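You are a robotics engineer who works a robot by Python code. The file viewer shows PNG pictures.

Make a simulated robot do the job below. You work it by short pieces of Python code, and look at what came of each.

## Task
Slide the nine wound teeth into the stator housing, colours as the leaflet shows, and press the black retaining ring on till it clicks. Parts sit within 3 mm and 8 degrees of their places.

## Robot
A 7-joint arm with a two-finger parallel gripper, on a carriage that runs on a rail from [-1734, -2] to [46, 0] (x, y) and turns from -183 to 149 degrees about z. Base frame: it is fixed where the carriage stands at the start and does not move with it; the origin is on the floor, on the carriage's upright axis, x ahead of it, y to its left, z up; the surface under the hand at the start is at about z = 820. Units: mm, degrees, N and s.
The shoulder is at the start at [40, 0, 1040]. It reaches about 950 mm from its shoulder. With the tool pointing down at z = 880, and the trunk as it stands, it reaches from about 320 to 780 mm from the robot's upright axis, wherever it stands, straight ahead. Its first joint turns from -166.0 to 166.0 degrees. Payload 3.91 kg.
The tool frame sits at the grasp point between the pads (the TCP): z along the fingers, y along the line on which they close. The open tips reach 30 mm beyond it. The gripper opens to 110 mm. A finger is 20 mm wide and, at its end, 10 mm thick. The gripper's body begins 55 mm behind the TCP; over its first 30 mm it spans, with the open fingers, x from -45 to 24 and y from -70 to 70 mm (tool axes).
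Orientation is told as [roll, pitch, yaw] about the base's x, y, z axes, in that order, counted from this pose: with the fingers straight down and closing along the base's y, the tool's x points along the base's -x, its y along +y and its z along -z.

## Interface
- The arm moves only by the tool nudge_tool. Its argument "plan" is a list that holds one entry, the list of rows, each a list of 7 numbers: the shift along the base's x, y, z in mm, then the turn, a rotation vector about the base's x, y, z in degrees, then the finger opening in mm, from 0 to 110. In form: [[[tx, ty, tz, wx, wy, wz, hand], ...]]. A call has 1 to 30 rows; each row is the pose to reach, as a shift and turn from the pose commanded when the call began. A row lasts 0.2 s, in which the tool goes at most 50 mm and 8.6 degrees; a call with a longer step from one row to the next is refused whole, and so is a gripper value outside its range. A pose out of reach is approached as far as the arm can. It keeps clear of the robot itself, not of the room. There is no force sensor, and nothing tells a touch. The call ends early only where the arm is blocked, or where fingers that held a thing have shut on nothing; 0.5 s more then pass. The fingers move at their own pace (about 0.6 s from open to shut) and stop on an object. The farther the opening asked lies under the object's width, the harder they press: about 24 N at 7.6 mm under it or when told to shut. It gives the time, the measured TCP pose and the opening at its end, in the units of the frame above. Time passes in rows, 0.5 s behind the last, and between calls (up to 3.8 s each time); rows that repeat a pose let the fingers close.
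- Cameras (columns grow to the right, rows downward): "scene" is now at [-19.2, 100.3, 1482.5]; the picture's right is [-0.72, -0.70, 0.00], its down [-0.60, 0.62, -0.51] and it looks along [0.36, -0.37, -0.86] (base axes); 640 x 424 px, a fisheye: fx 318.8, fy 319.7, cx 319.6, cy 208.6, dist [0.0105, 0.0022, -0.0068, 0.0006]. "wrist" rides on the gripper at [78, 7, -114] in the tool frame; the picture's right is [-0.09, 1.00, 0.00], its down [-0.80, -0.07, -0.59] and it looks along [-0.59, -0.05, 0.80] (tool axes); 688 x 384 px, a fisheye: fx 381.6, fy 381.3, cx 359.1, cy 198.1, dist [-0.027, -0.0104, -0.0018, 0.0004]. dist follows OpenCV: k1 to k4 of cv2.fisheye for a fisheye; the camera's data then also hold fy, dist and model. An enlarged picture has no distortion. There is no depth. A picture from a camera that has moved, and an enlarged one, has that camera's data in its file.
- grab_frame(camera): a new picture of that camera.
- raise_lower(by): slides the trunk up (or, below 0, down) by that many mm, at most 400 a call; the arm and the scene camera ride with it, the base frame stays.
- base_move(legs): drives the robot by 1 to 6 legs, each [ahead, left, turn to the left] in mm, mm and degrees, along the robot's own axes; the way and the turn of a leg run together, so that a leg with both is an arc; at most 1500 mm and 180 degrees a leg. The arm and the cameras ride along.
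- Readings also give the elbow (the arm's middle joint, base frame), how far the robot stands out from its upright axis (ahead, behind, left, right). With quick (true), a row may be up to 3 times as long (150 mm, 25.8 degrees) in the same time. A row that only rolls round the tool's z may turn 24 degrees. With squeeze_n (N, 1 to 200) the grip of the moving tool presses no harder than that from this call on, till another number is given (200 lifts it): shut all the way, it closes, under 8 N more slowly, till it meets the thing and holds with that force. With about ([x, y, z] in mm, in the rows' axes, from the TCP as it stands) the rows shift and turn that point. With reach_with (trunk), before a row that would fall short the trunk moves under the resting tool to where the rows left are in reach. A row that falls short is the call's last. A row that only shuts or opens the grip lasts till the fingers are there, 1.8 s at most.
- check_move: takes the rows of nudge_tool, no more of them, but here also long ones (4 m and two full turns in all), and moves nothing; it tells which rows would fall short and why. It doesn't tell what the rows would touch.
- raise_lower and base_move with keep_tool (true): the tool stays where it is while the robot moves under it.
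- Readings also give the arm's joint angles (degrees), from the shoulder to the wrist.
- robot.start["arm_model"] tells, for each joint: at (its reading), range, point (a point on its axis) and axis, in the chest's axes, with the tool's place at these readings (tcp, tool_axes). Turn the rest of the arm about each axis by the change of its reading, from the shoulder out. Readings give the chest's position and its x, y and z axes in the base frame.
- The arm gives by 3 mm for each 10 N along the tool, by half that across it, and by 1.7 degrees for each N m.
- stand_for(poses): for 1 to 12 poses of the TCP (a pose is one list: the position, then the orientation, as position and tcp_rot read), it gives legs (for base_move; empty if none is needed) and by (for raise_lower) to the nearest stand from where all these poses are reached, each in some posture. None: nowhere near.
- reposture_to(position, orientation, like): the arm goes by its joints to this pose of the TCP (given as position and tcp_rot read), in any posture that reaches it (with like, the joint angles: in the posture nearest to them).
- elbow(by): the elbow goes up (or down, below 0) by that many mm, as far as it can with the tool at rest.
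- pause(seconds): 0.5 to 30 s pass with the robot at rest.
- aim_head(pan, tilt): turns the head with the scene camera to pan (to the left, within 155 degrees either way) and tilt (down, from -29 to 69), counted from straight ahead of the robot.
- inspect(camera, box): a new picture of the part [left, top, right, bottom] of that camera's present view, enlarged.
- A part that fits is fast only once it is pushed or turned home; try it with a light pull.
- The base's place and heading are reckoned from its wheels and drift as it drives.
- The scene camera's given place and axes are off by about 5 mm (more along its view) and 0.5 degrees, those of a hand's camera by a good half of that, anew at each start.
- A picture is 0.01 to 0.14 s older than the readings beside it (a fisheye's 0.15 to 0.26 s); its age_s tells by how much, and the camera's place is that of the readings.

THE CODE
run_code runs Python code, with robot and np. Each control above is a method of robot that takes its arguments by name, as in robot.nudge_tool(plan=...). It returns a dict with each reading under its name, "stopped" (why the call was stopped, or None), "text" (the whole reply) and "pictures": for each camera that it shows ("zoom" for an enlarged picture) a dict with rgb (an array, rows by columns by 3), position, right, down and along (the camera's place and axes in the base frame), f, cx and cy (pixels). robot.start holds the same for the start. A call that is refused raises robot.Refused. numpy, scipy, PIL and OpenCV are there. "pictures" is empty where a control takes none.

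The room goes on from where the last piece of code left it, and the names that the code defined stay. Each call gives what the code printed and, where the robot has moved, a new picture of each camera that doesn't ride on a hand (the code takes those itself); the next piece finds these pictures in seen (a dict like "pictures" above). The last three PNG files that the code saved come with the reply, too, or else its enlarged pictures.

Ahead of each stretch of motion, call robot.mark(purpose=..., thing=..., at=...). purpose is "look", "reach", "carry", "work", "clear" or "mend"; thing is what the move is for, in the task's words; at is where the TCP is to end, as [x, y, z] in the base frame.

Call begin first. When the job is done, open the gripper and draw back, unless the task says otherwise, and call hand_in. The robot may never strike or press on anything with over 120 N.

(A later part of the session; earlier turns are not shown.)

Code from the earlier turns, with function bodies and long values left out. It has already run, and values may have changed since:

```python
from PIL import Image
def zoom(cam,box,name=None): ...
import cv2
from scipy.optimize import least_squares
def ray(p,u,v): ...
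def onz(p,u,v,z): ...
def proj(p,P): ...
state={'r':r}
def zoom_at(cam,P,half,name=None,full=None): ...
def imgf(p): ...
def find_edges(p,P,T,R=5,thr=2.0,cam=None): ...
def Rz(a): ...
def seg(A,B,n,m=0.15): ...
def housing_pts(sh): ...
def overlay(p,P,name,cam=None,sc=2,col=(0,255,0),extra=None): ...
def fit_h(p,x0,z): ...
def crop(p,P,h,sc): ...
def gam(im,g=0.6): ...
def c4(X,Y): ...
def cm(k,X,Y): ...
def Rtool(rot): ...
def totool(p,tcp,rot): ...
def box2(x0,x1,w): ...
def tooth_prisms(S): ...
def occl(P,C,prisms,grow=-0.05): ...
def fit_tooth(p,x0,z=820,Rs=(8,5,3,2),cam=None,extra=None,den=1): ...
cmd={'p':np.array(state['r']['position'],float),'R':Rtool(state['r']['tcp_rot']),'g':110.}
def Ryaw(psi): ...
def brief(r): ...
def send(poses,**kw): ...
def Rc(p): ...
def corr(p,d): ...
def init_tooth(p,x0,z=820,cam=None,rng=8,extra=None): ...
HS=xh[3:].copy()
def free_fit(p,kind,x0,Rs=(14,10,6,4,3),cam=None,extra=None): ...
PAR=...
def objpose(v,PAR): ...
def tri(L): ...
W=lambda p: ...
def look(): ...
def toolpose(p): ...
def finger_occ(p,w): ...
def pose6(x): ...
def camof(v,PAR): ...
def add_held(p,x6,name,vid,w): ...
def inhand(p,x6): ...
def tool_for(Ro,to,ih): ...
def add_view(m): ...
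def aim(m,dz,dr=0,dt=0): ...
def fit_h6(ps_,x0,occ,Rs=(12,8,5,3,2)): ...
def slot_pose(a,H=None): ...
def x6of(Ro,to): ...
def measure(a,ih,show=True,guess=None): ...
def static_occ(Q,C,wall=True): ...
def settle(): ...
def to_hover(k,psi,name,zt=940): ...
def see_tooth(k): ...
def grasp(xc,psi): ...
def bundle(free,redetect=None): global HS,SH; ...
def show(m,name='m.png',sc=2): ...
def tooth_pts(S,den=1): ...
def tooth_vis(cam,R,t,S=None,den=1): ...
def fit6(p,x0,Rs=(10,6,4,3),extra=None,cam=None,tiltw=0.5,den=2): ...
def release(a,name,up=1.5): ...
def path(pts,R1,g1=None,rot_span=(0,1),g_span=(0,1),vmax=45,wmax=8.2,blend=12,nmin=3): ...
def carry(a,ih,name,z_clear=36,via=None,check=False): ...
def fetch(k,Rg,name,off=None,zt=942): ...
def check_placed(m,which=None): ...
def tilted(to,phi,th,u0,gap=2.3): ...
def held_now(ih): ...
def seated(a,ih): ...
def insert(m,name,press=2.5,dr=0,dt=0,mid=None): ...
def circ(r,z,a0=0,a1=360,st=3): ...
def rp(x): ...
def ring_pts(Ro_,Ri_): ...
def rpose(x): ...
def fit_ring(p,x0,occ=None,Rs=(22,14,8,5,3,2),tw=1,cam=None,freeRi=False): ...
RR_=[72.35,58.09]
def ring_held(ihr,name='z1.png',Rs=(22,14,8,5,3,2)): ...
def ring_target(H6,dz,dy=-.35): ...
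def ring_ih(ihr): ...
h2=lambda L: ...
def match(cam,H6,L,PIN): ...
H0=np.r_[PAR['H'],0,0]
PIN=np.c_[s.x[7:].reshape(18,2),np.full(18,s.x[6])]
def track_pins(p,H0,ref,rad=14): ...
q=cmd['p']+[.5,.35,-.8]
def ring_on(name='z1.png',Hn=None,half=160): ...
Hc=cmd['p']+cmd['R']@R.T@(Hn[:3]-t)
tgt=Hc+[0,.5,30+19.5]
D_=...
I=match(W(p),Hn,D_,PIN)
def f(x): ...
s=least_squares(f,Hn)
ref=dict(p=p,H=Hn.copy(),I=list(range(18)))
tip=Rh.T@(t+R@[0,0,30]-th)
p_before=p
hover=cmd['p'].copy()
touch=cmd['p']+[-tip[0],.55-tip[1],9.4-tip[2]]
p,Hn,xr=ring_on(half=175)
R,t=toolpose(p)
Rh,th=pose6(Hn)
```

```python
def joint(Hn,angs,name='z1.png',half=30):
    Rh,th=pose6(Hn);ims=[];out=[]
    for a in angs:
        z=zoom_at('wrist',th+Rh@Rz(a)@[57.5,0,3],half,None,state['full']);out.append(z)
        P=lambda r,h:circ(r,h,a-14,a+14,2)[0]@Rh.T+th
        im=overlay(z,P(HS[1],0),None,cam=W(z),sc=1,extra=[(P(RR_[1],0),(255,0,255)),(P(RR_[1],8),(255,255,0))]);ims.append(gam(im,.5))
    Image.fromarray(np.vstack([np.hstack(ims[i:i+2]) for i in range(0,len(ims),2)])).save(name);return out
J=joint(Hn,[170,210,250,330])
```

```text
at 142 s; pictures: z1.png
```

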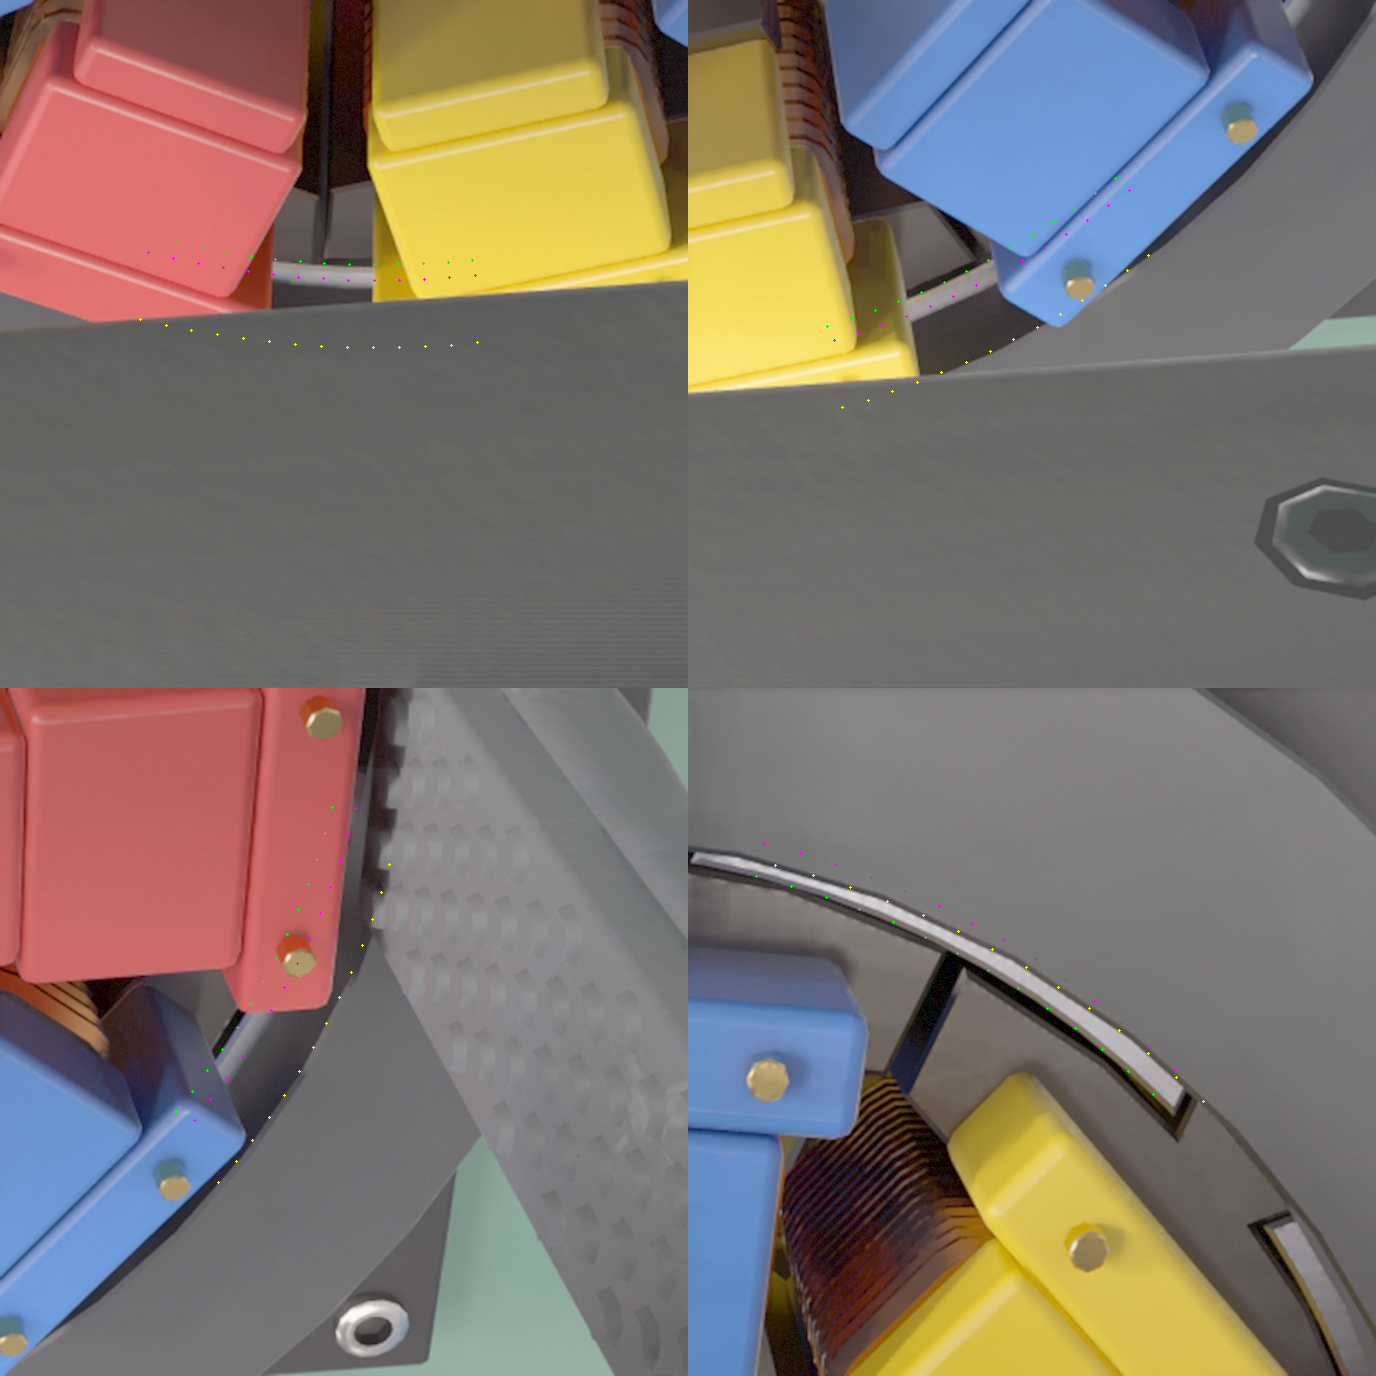

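```python
robot.mark(purpose='clear',thing='black retaining ring',at=list(map(float,hover)))
send(path([hover],cmd['R'],vmax=12));settle()
p,Hn,xr=ring_on(half=175,name='z2.png')
J=joint(Hn,[170,210,130,250])
a=cv2.resize(p_before['rgb'][340:470,190:490],None,fx=4,fy=4,interpolation=cv2.INTER_CUBIC);b=cv2.resize(p['rgb'][340:470,190:490],None,fx=4,fy=4,interpolation=cv2.INTER_CUBIC)
Image.fromarray(gam(np.vstack([a,b]),.55)).save('z2.png')
```

```text
t 142.8 pos [315.4, -446.1, 923.1] rot [-0.1, 0.2, 180.0] grip 110.2 J [-25.3, 29.8, -28.4, 109.3, 19.6, 45.7, 105.1] chest 1040.2 stop None
t 143.3 pos [315.4, -446.3, 922.9] rot [-0.1, 0.2, 180.0] grip 110.2 J [-25.2, 29.9, -28.4, 109.3, 19.6, 45.7, 105.1] chest 1040.3 stop None
housing [ 316.3  -446.    870.76    0.11   -0.14    0.08] 18 0.14
ring top centre in housing [-0.22  0.19  9.11] tilt [-0.11 -0.97] (0.42, 204)
at 143 s; pictures: scene, z1.png, z2.png
```

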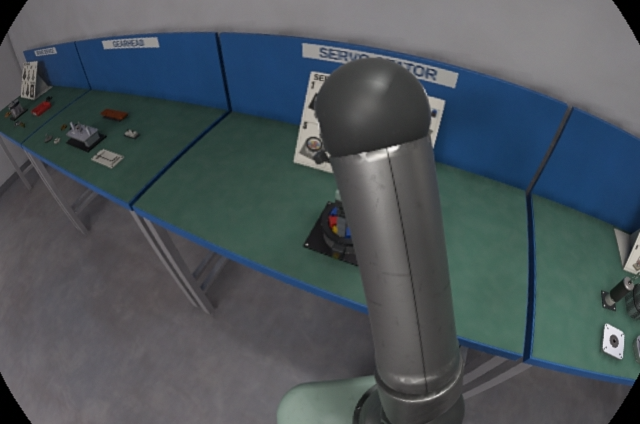

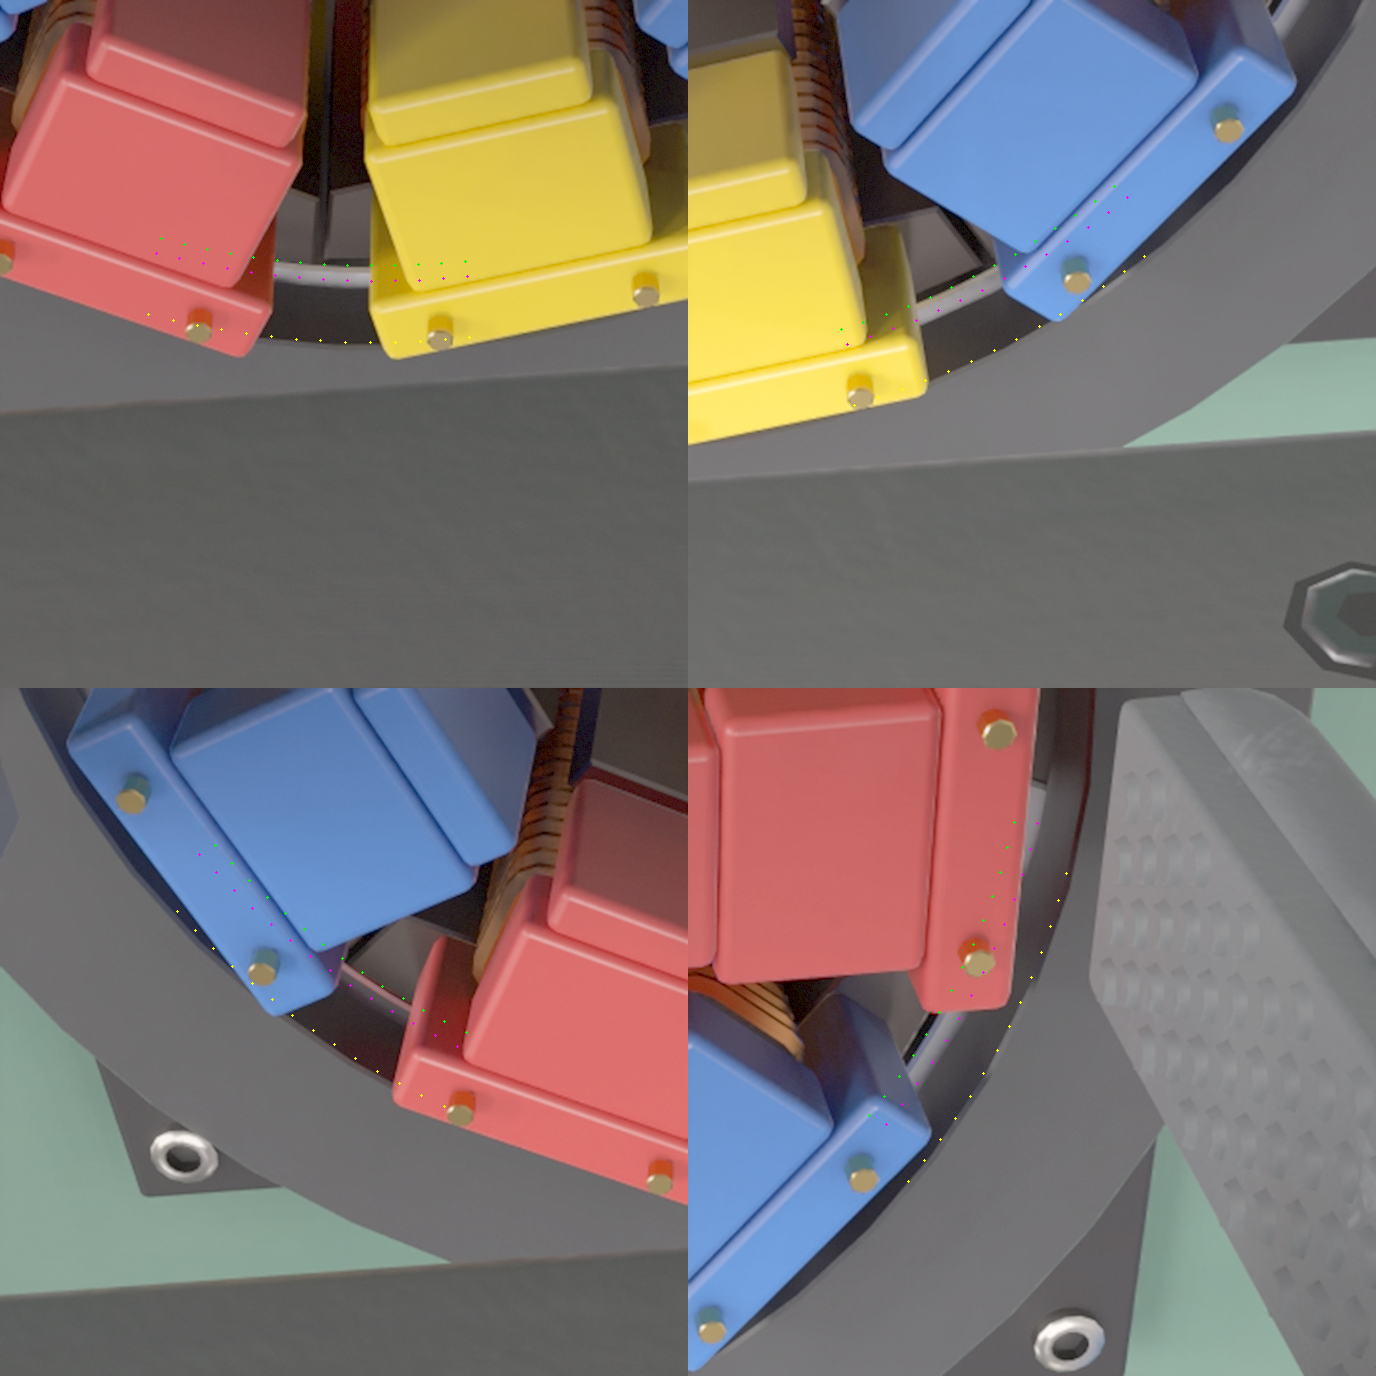

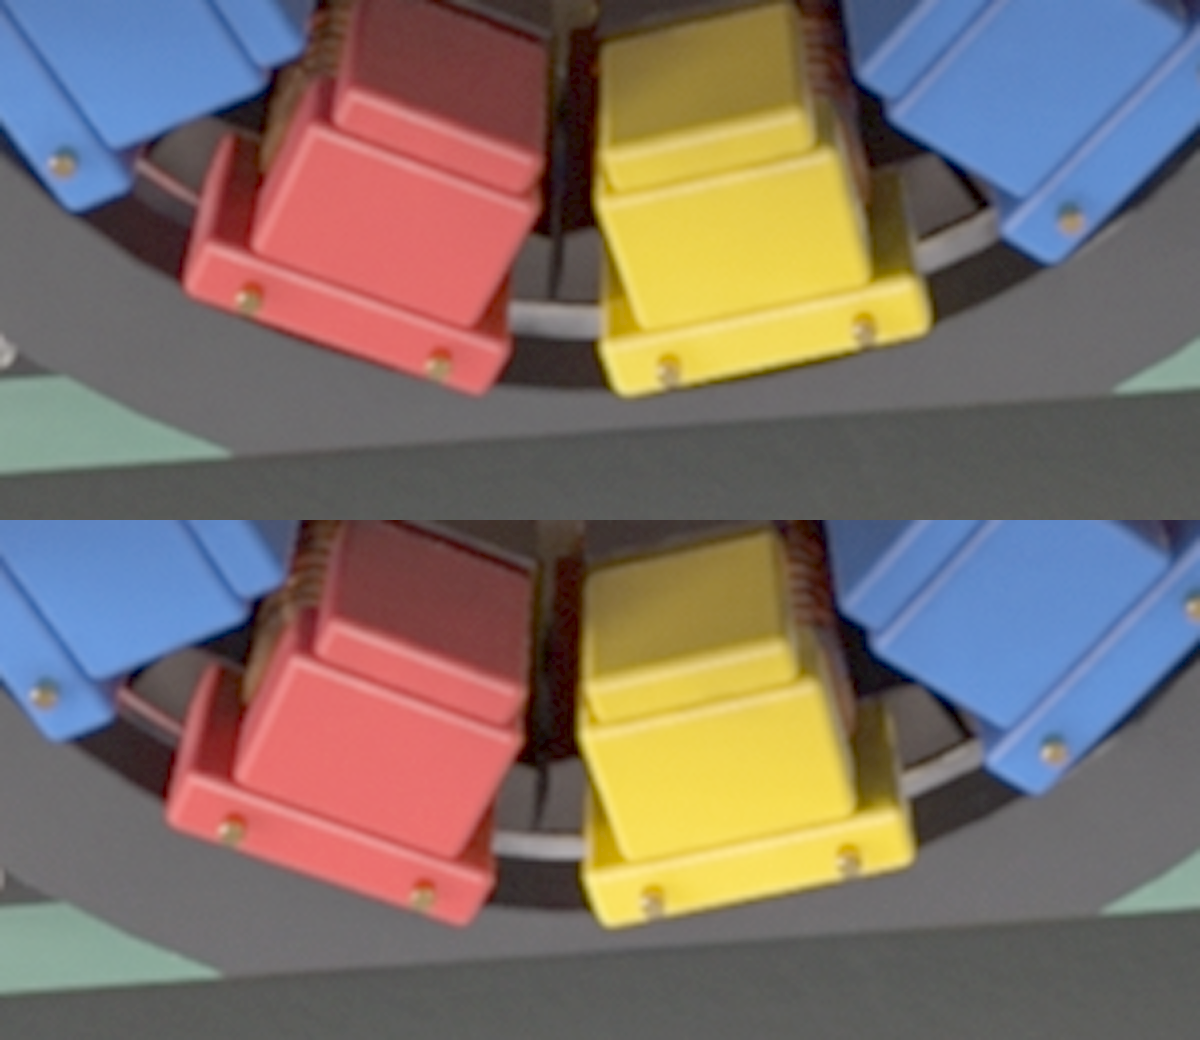

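```python
def ring_fine(Hn,angs=(40,70,135,175,220,295,325),inner=(100,260)):
    Rh,th=pose6(Hn);Z=[zoom_at('wrist',th+Rh@Rz(a)@[66,0,8],55,None,state['full']) for a in angs];x=np.r_[th+[0,0,8.3],Hn[4:]]
    L=[circ(RR_[0],0,st=1),circ(RR_[1],0,*inner,1)];P0=np.vstack([l[0] for l in L]);T_=np.vstack([l[1] for l in L])
    fo=finger_occ(Z[0],state['r']['grip_width']);v=~(fo(P0+x[:3])|static_occ(P0+x[:3],W(Z[0])['position'],False))
    for R_ in(16,10,6,4):
        R,t=rpose(x);C=[]
        for z in Z:
            ok,tg,n,st=find_edges(z,P0@R.T+t,T_@R.T,R_,cam=W(z),thr=1.5);C.append((W(z),ok&v,tg,n))
        def f(x):
            R,t=rpose(x);return np.concatenate([((proj(c,P0[ok]@R.T+t)-tg[ok])*n[ok]).sum(1) for c,ok,tg,n in C if ok.any()])
        s=least_squares(f,x,loss='soft_l1',f_scale=1);x=s.x
    print('ring',Rh.T@(x[:3]-th),'tilt',x[3:]-Hn[4:],'abs tilt',x[3:],len(s.fun),round(float(np.median(abs(s.fun))),2));return x
xf=ring_fine(Hn)
Image.fromarray(state['full']['rgb']).save('w.png')
```

```text
ring [-0.18  0.1   8.93] tilt [-0.   -0.52] abs tilt [-0.14 -0.44] 272 0.8
at 143 s; pictures: w.png
```

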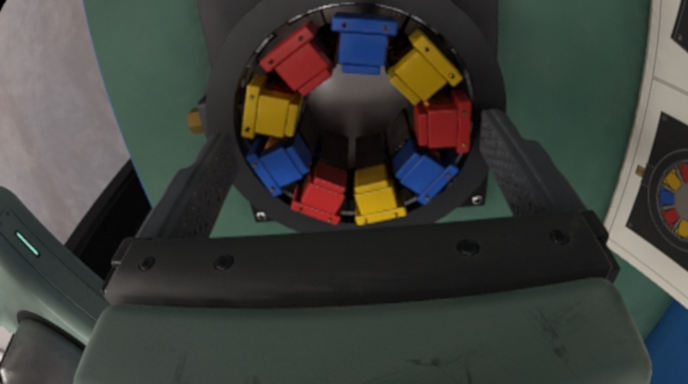

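```python
R,t=toolpose(p);Hc=cmd['p']+cmd['R']@R.T@(Hn[:3]-t);G=Hc+[-60.3,.1,26.5];print(Hc)
robot.mark(purpose='work',thing='black retaining ring',at=list(map(float,G)))
send(path([[*G[:2],cmd['p'][2]],G],cmd['R'],110,blend=5))
r=send([(G,cmd['R'],85)],squeeze_n=8);settle()
full=look();Image.fromarray(gam(cv2.resize(full['rgb'],None,fx=2,fy=2,interpolation=cv2.INTER_CUBIC),.7)).save('w.png')
q0=zoom_at('wrist',PAR['H'][:3]+[-55,0,5],75,None,full);Image.fromarray(gam(q0['rgb'],.6)).save('z1.png')
print(np.array(state['r']['position'])-cmd['p'])
```

```text
[ 314.93 -444.77  870.24]
t 144.8 pos [254.2, -443.6, 898.4] rot [-0.3, 0.1, 179.9] grip 110.2 J [-19.1, 28.9, -28.1, 116.1, 21.1, 39.9, 96.6] chest 1040.3 stop None
t 146.6 pos [252.4, -444.8, 898.6] rot [0.0, -0.3, 179.6] grip 96.2 J [-19.5, 29.0, -28.5, 116.0, 20.6, 39.9, 97.2] chest 1040.3 stop None
t 147.1 pos [252.2, -444.7, 898.5] rot [-0.1, 0.0, 179.6] grip 96.0 J [-19.3, 29.0, -28.3, 116.1, 20.9, 39.9, 97.0] chest 1040.4 stop None
[-2.43 -0.03  1.76]
at 147 s; pictures: scene, w.png, z1.png
```

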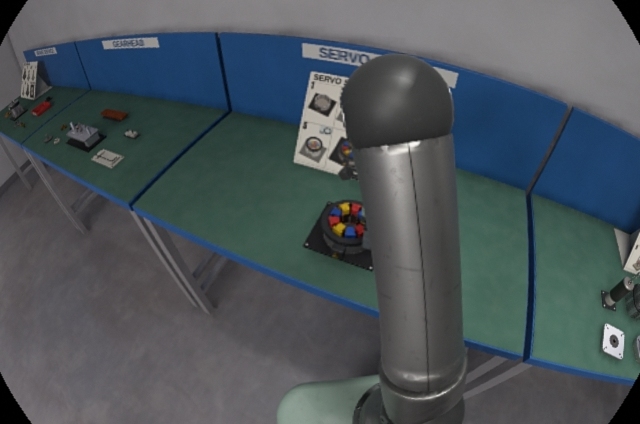

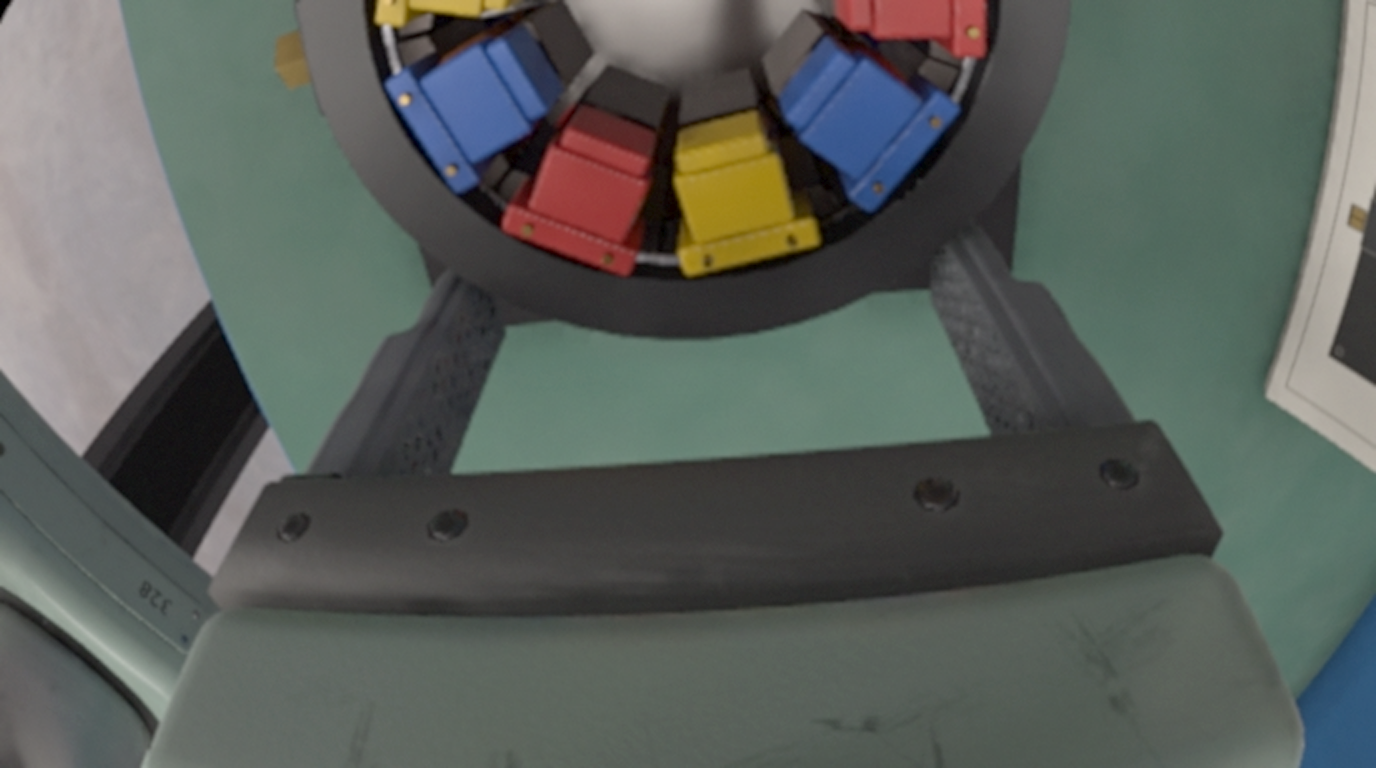

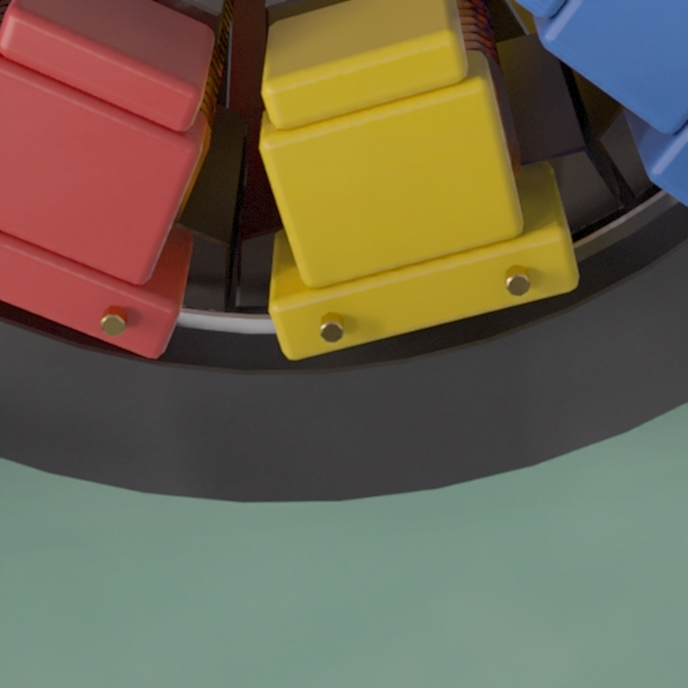

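```python
s_a=zoom_at('scene',PAR['H'][:3],20)
r=send([(G+[0,0,1.5],cmd['R'],85),(G+[0,0,3],cmd['R'],85)]);settle()
print(np.array(state['r']['position'])-cmd['p'])
full=look();q1=zoom_at('wrist',PAR['H'][:3]+[-55,0,5],75,None,full);s_b=zoom_at('scene',PAR['H'][:3],20)
Image.fromarray(gam(np.vstack([cv2.resize(q['rgb'][230:530,40:640],None,fx=2,fy=2,interpolation=cv2.INTER_CUBIC) for q in(q0,q1)]),.55)).save('z1.png')
Image.fromarray(gam(np.hstack([s_a['rgb'],s_b['rgb']]),.6)).save('z2.png')
```

```text
t 147.6 pos [252.2, -444.7, 898.6] rot [-0.2, -0.1, 179.6] grip 95.9 J [-19.4, 29.0, -28.4, 116.0, 20.7, 40.0, 97.1] chest 1040.1 stop None
t 148.1 pos [252.3, -444.7, 898.6] rot [-0.1, -0.3, 179.6] grip 96.0 J [-19.5, 29.0, -28.5, 116.0, 20.6, 40.1, 97.2] chest 1040.3 stop None
[-2.33 -0.03 -1.14]
at 148 s; pictures: scene, z1.png, z2.png
```

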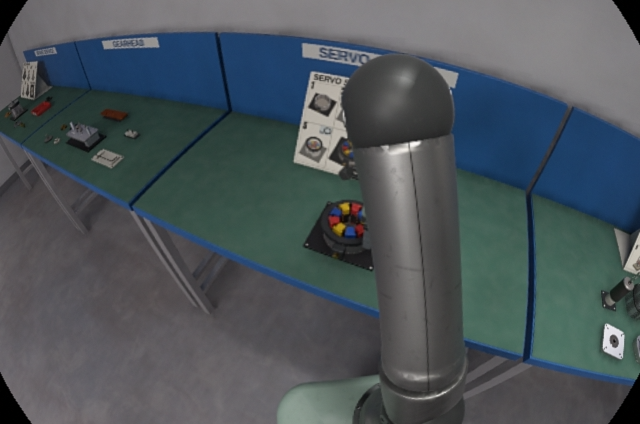

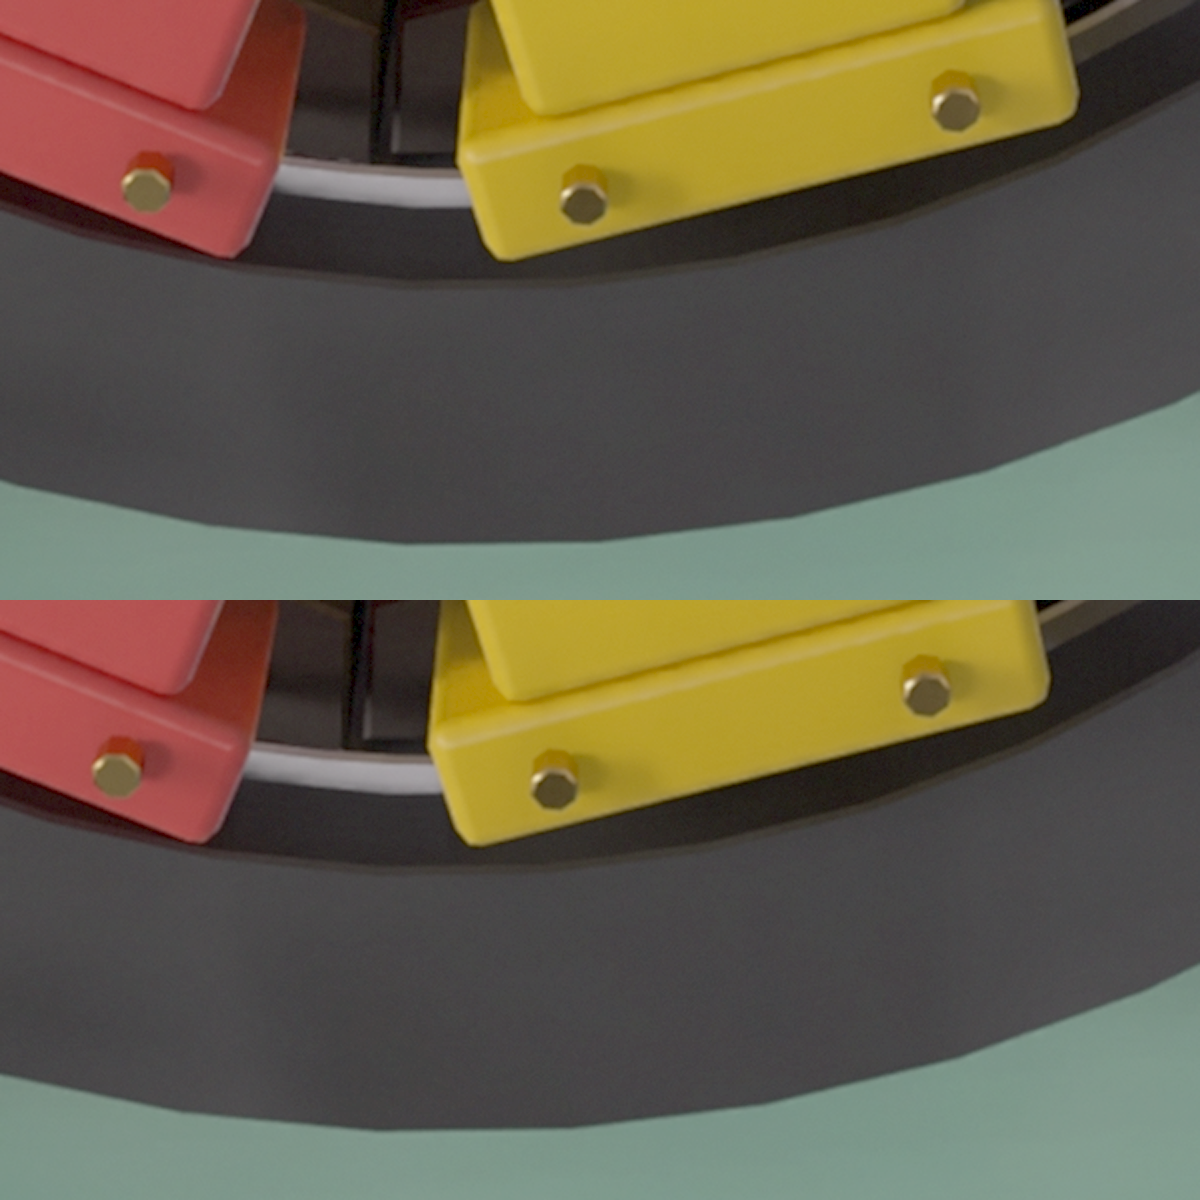

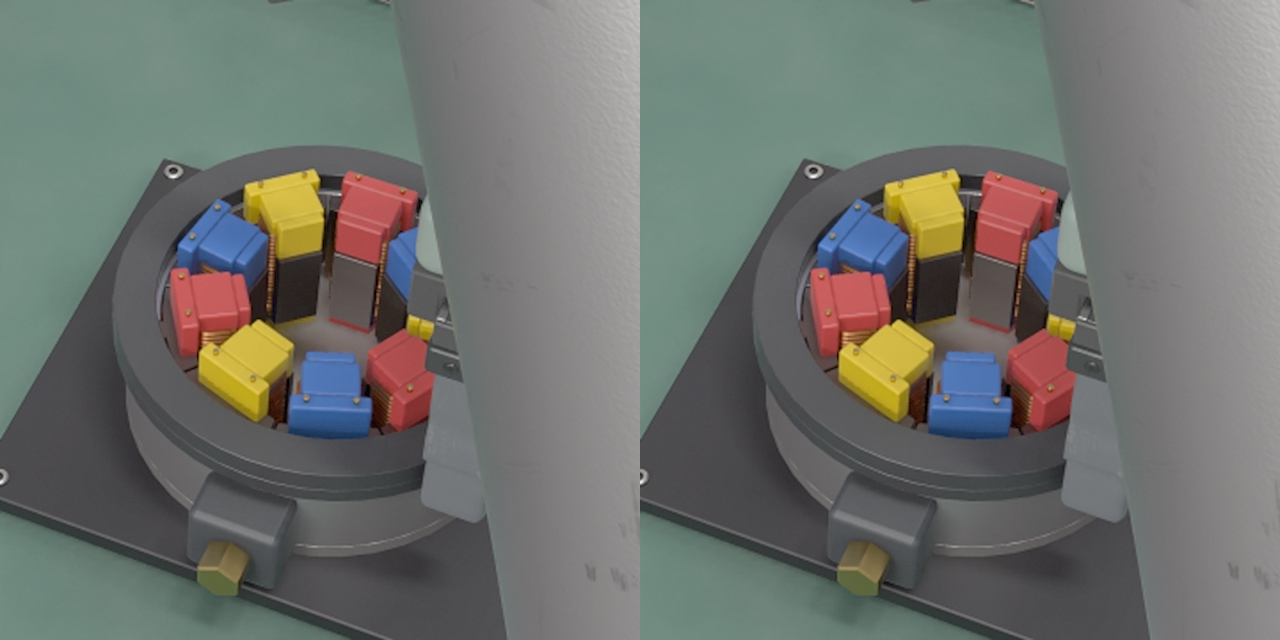

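```python
end=np.array([140.,-430.,1040.])
robot.mark(purpose='clear',thing='black retaining ring',at=list(end))
send([(cmd['p']+[-3,0,0],cmd['R'],110)],squeeze_n=200)
send(path([cmd['p']+[-18,0,45],end],cmd['R'],110,blend=12))
zf=zoom_at('scene',PAR['H'][:3],32);c=corr(zf,PAR['cs'])
Image.fromarray(gam(cv2.resize(zf['rgb'],None,fx=2,fy=2,interpolation=cv2.INTER_CUBIC),.7)).save('z1.png')
```

```text
t 148.9 pos [251.7, -445.4, 900.8] rot [-0.3, 0.1, -179.8] grip 109.9 J [-18.9, 28.7, -28.2, 115.8, 20.8, 40.5, 96.2] chest 1040.3 stop None
t 151.3 pos [141.3, -429.4, 1041.2] rot [-0.3, 0.1, -179.8] grip 109.9 J [-17.0, 8.5, -38.0, 116.7, 6.4, 57.0, 94.6] chest 1040.3 stop None
at 151 s; pictures: scene, z1.png
```

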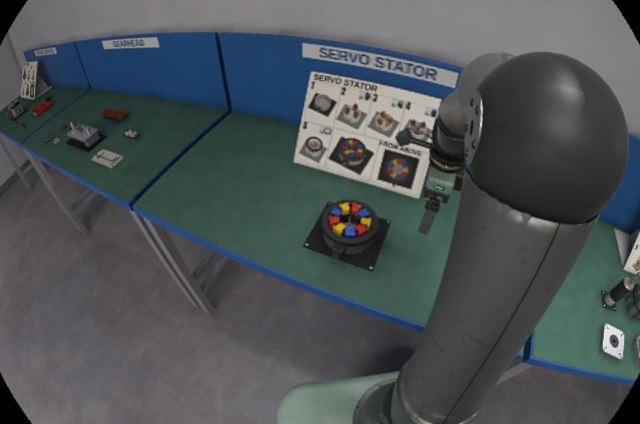

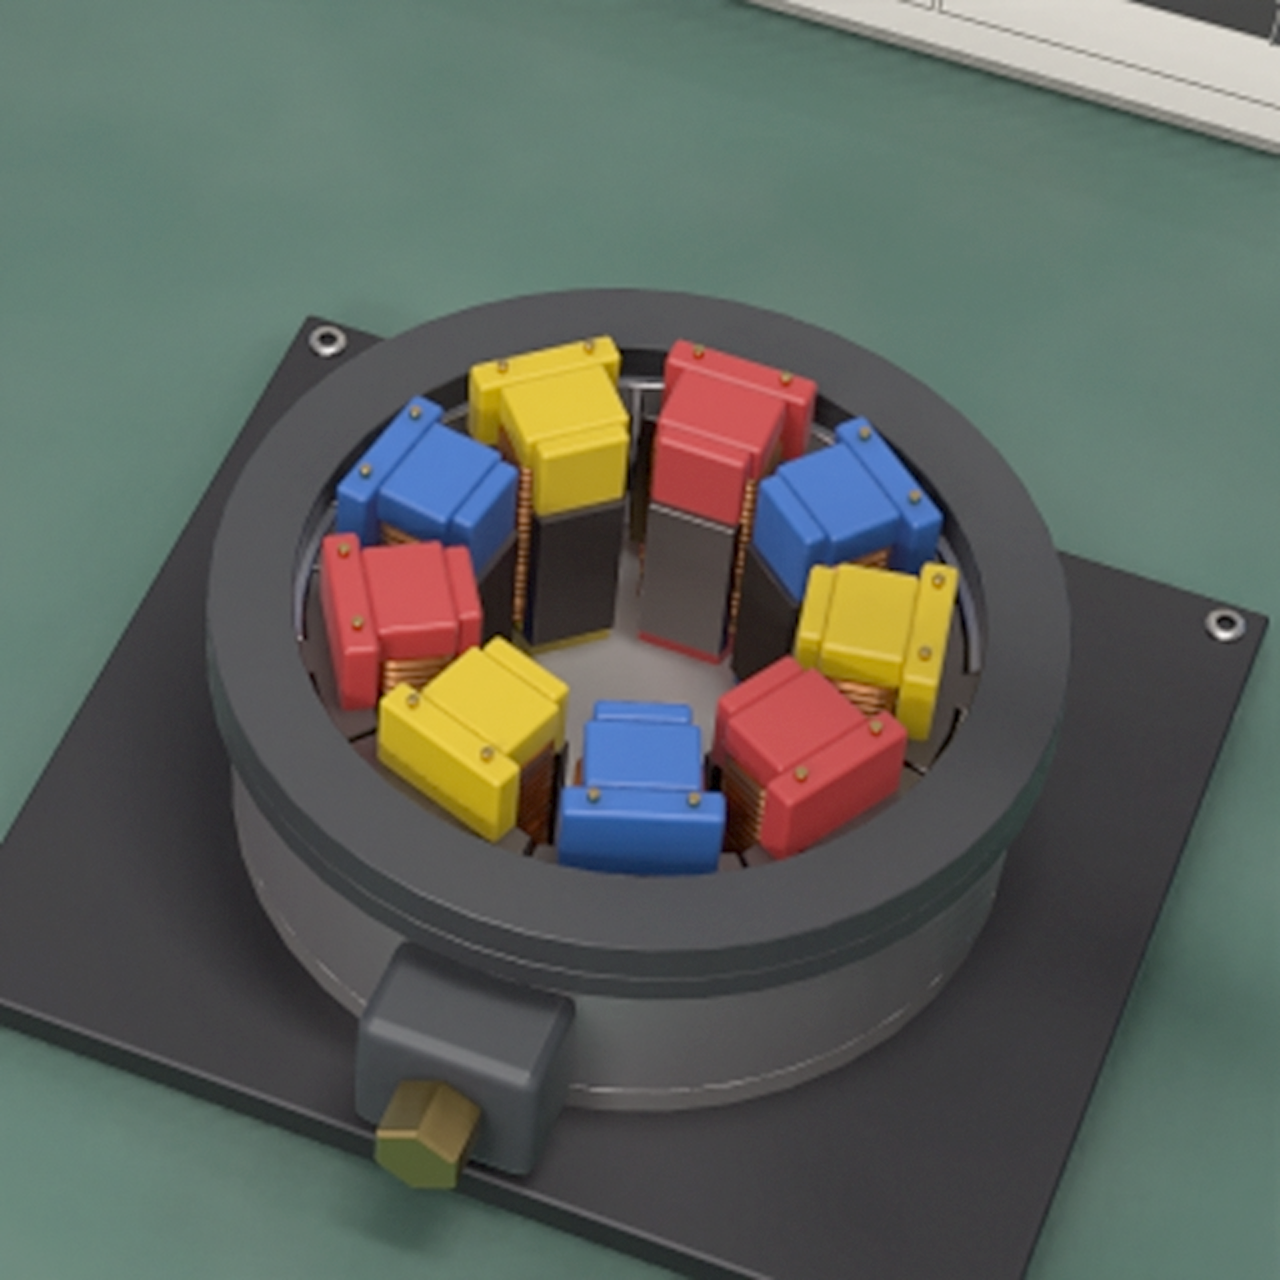

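Request:
hand_in()

```text
Handed in.
```

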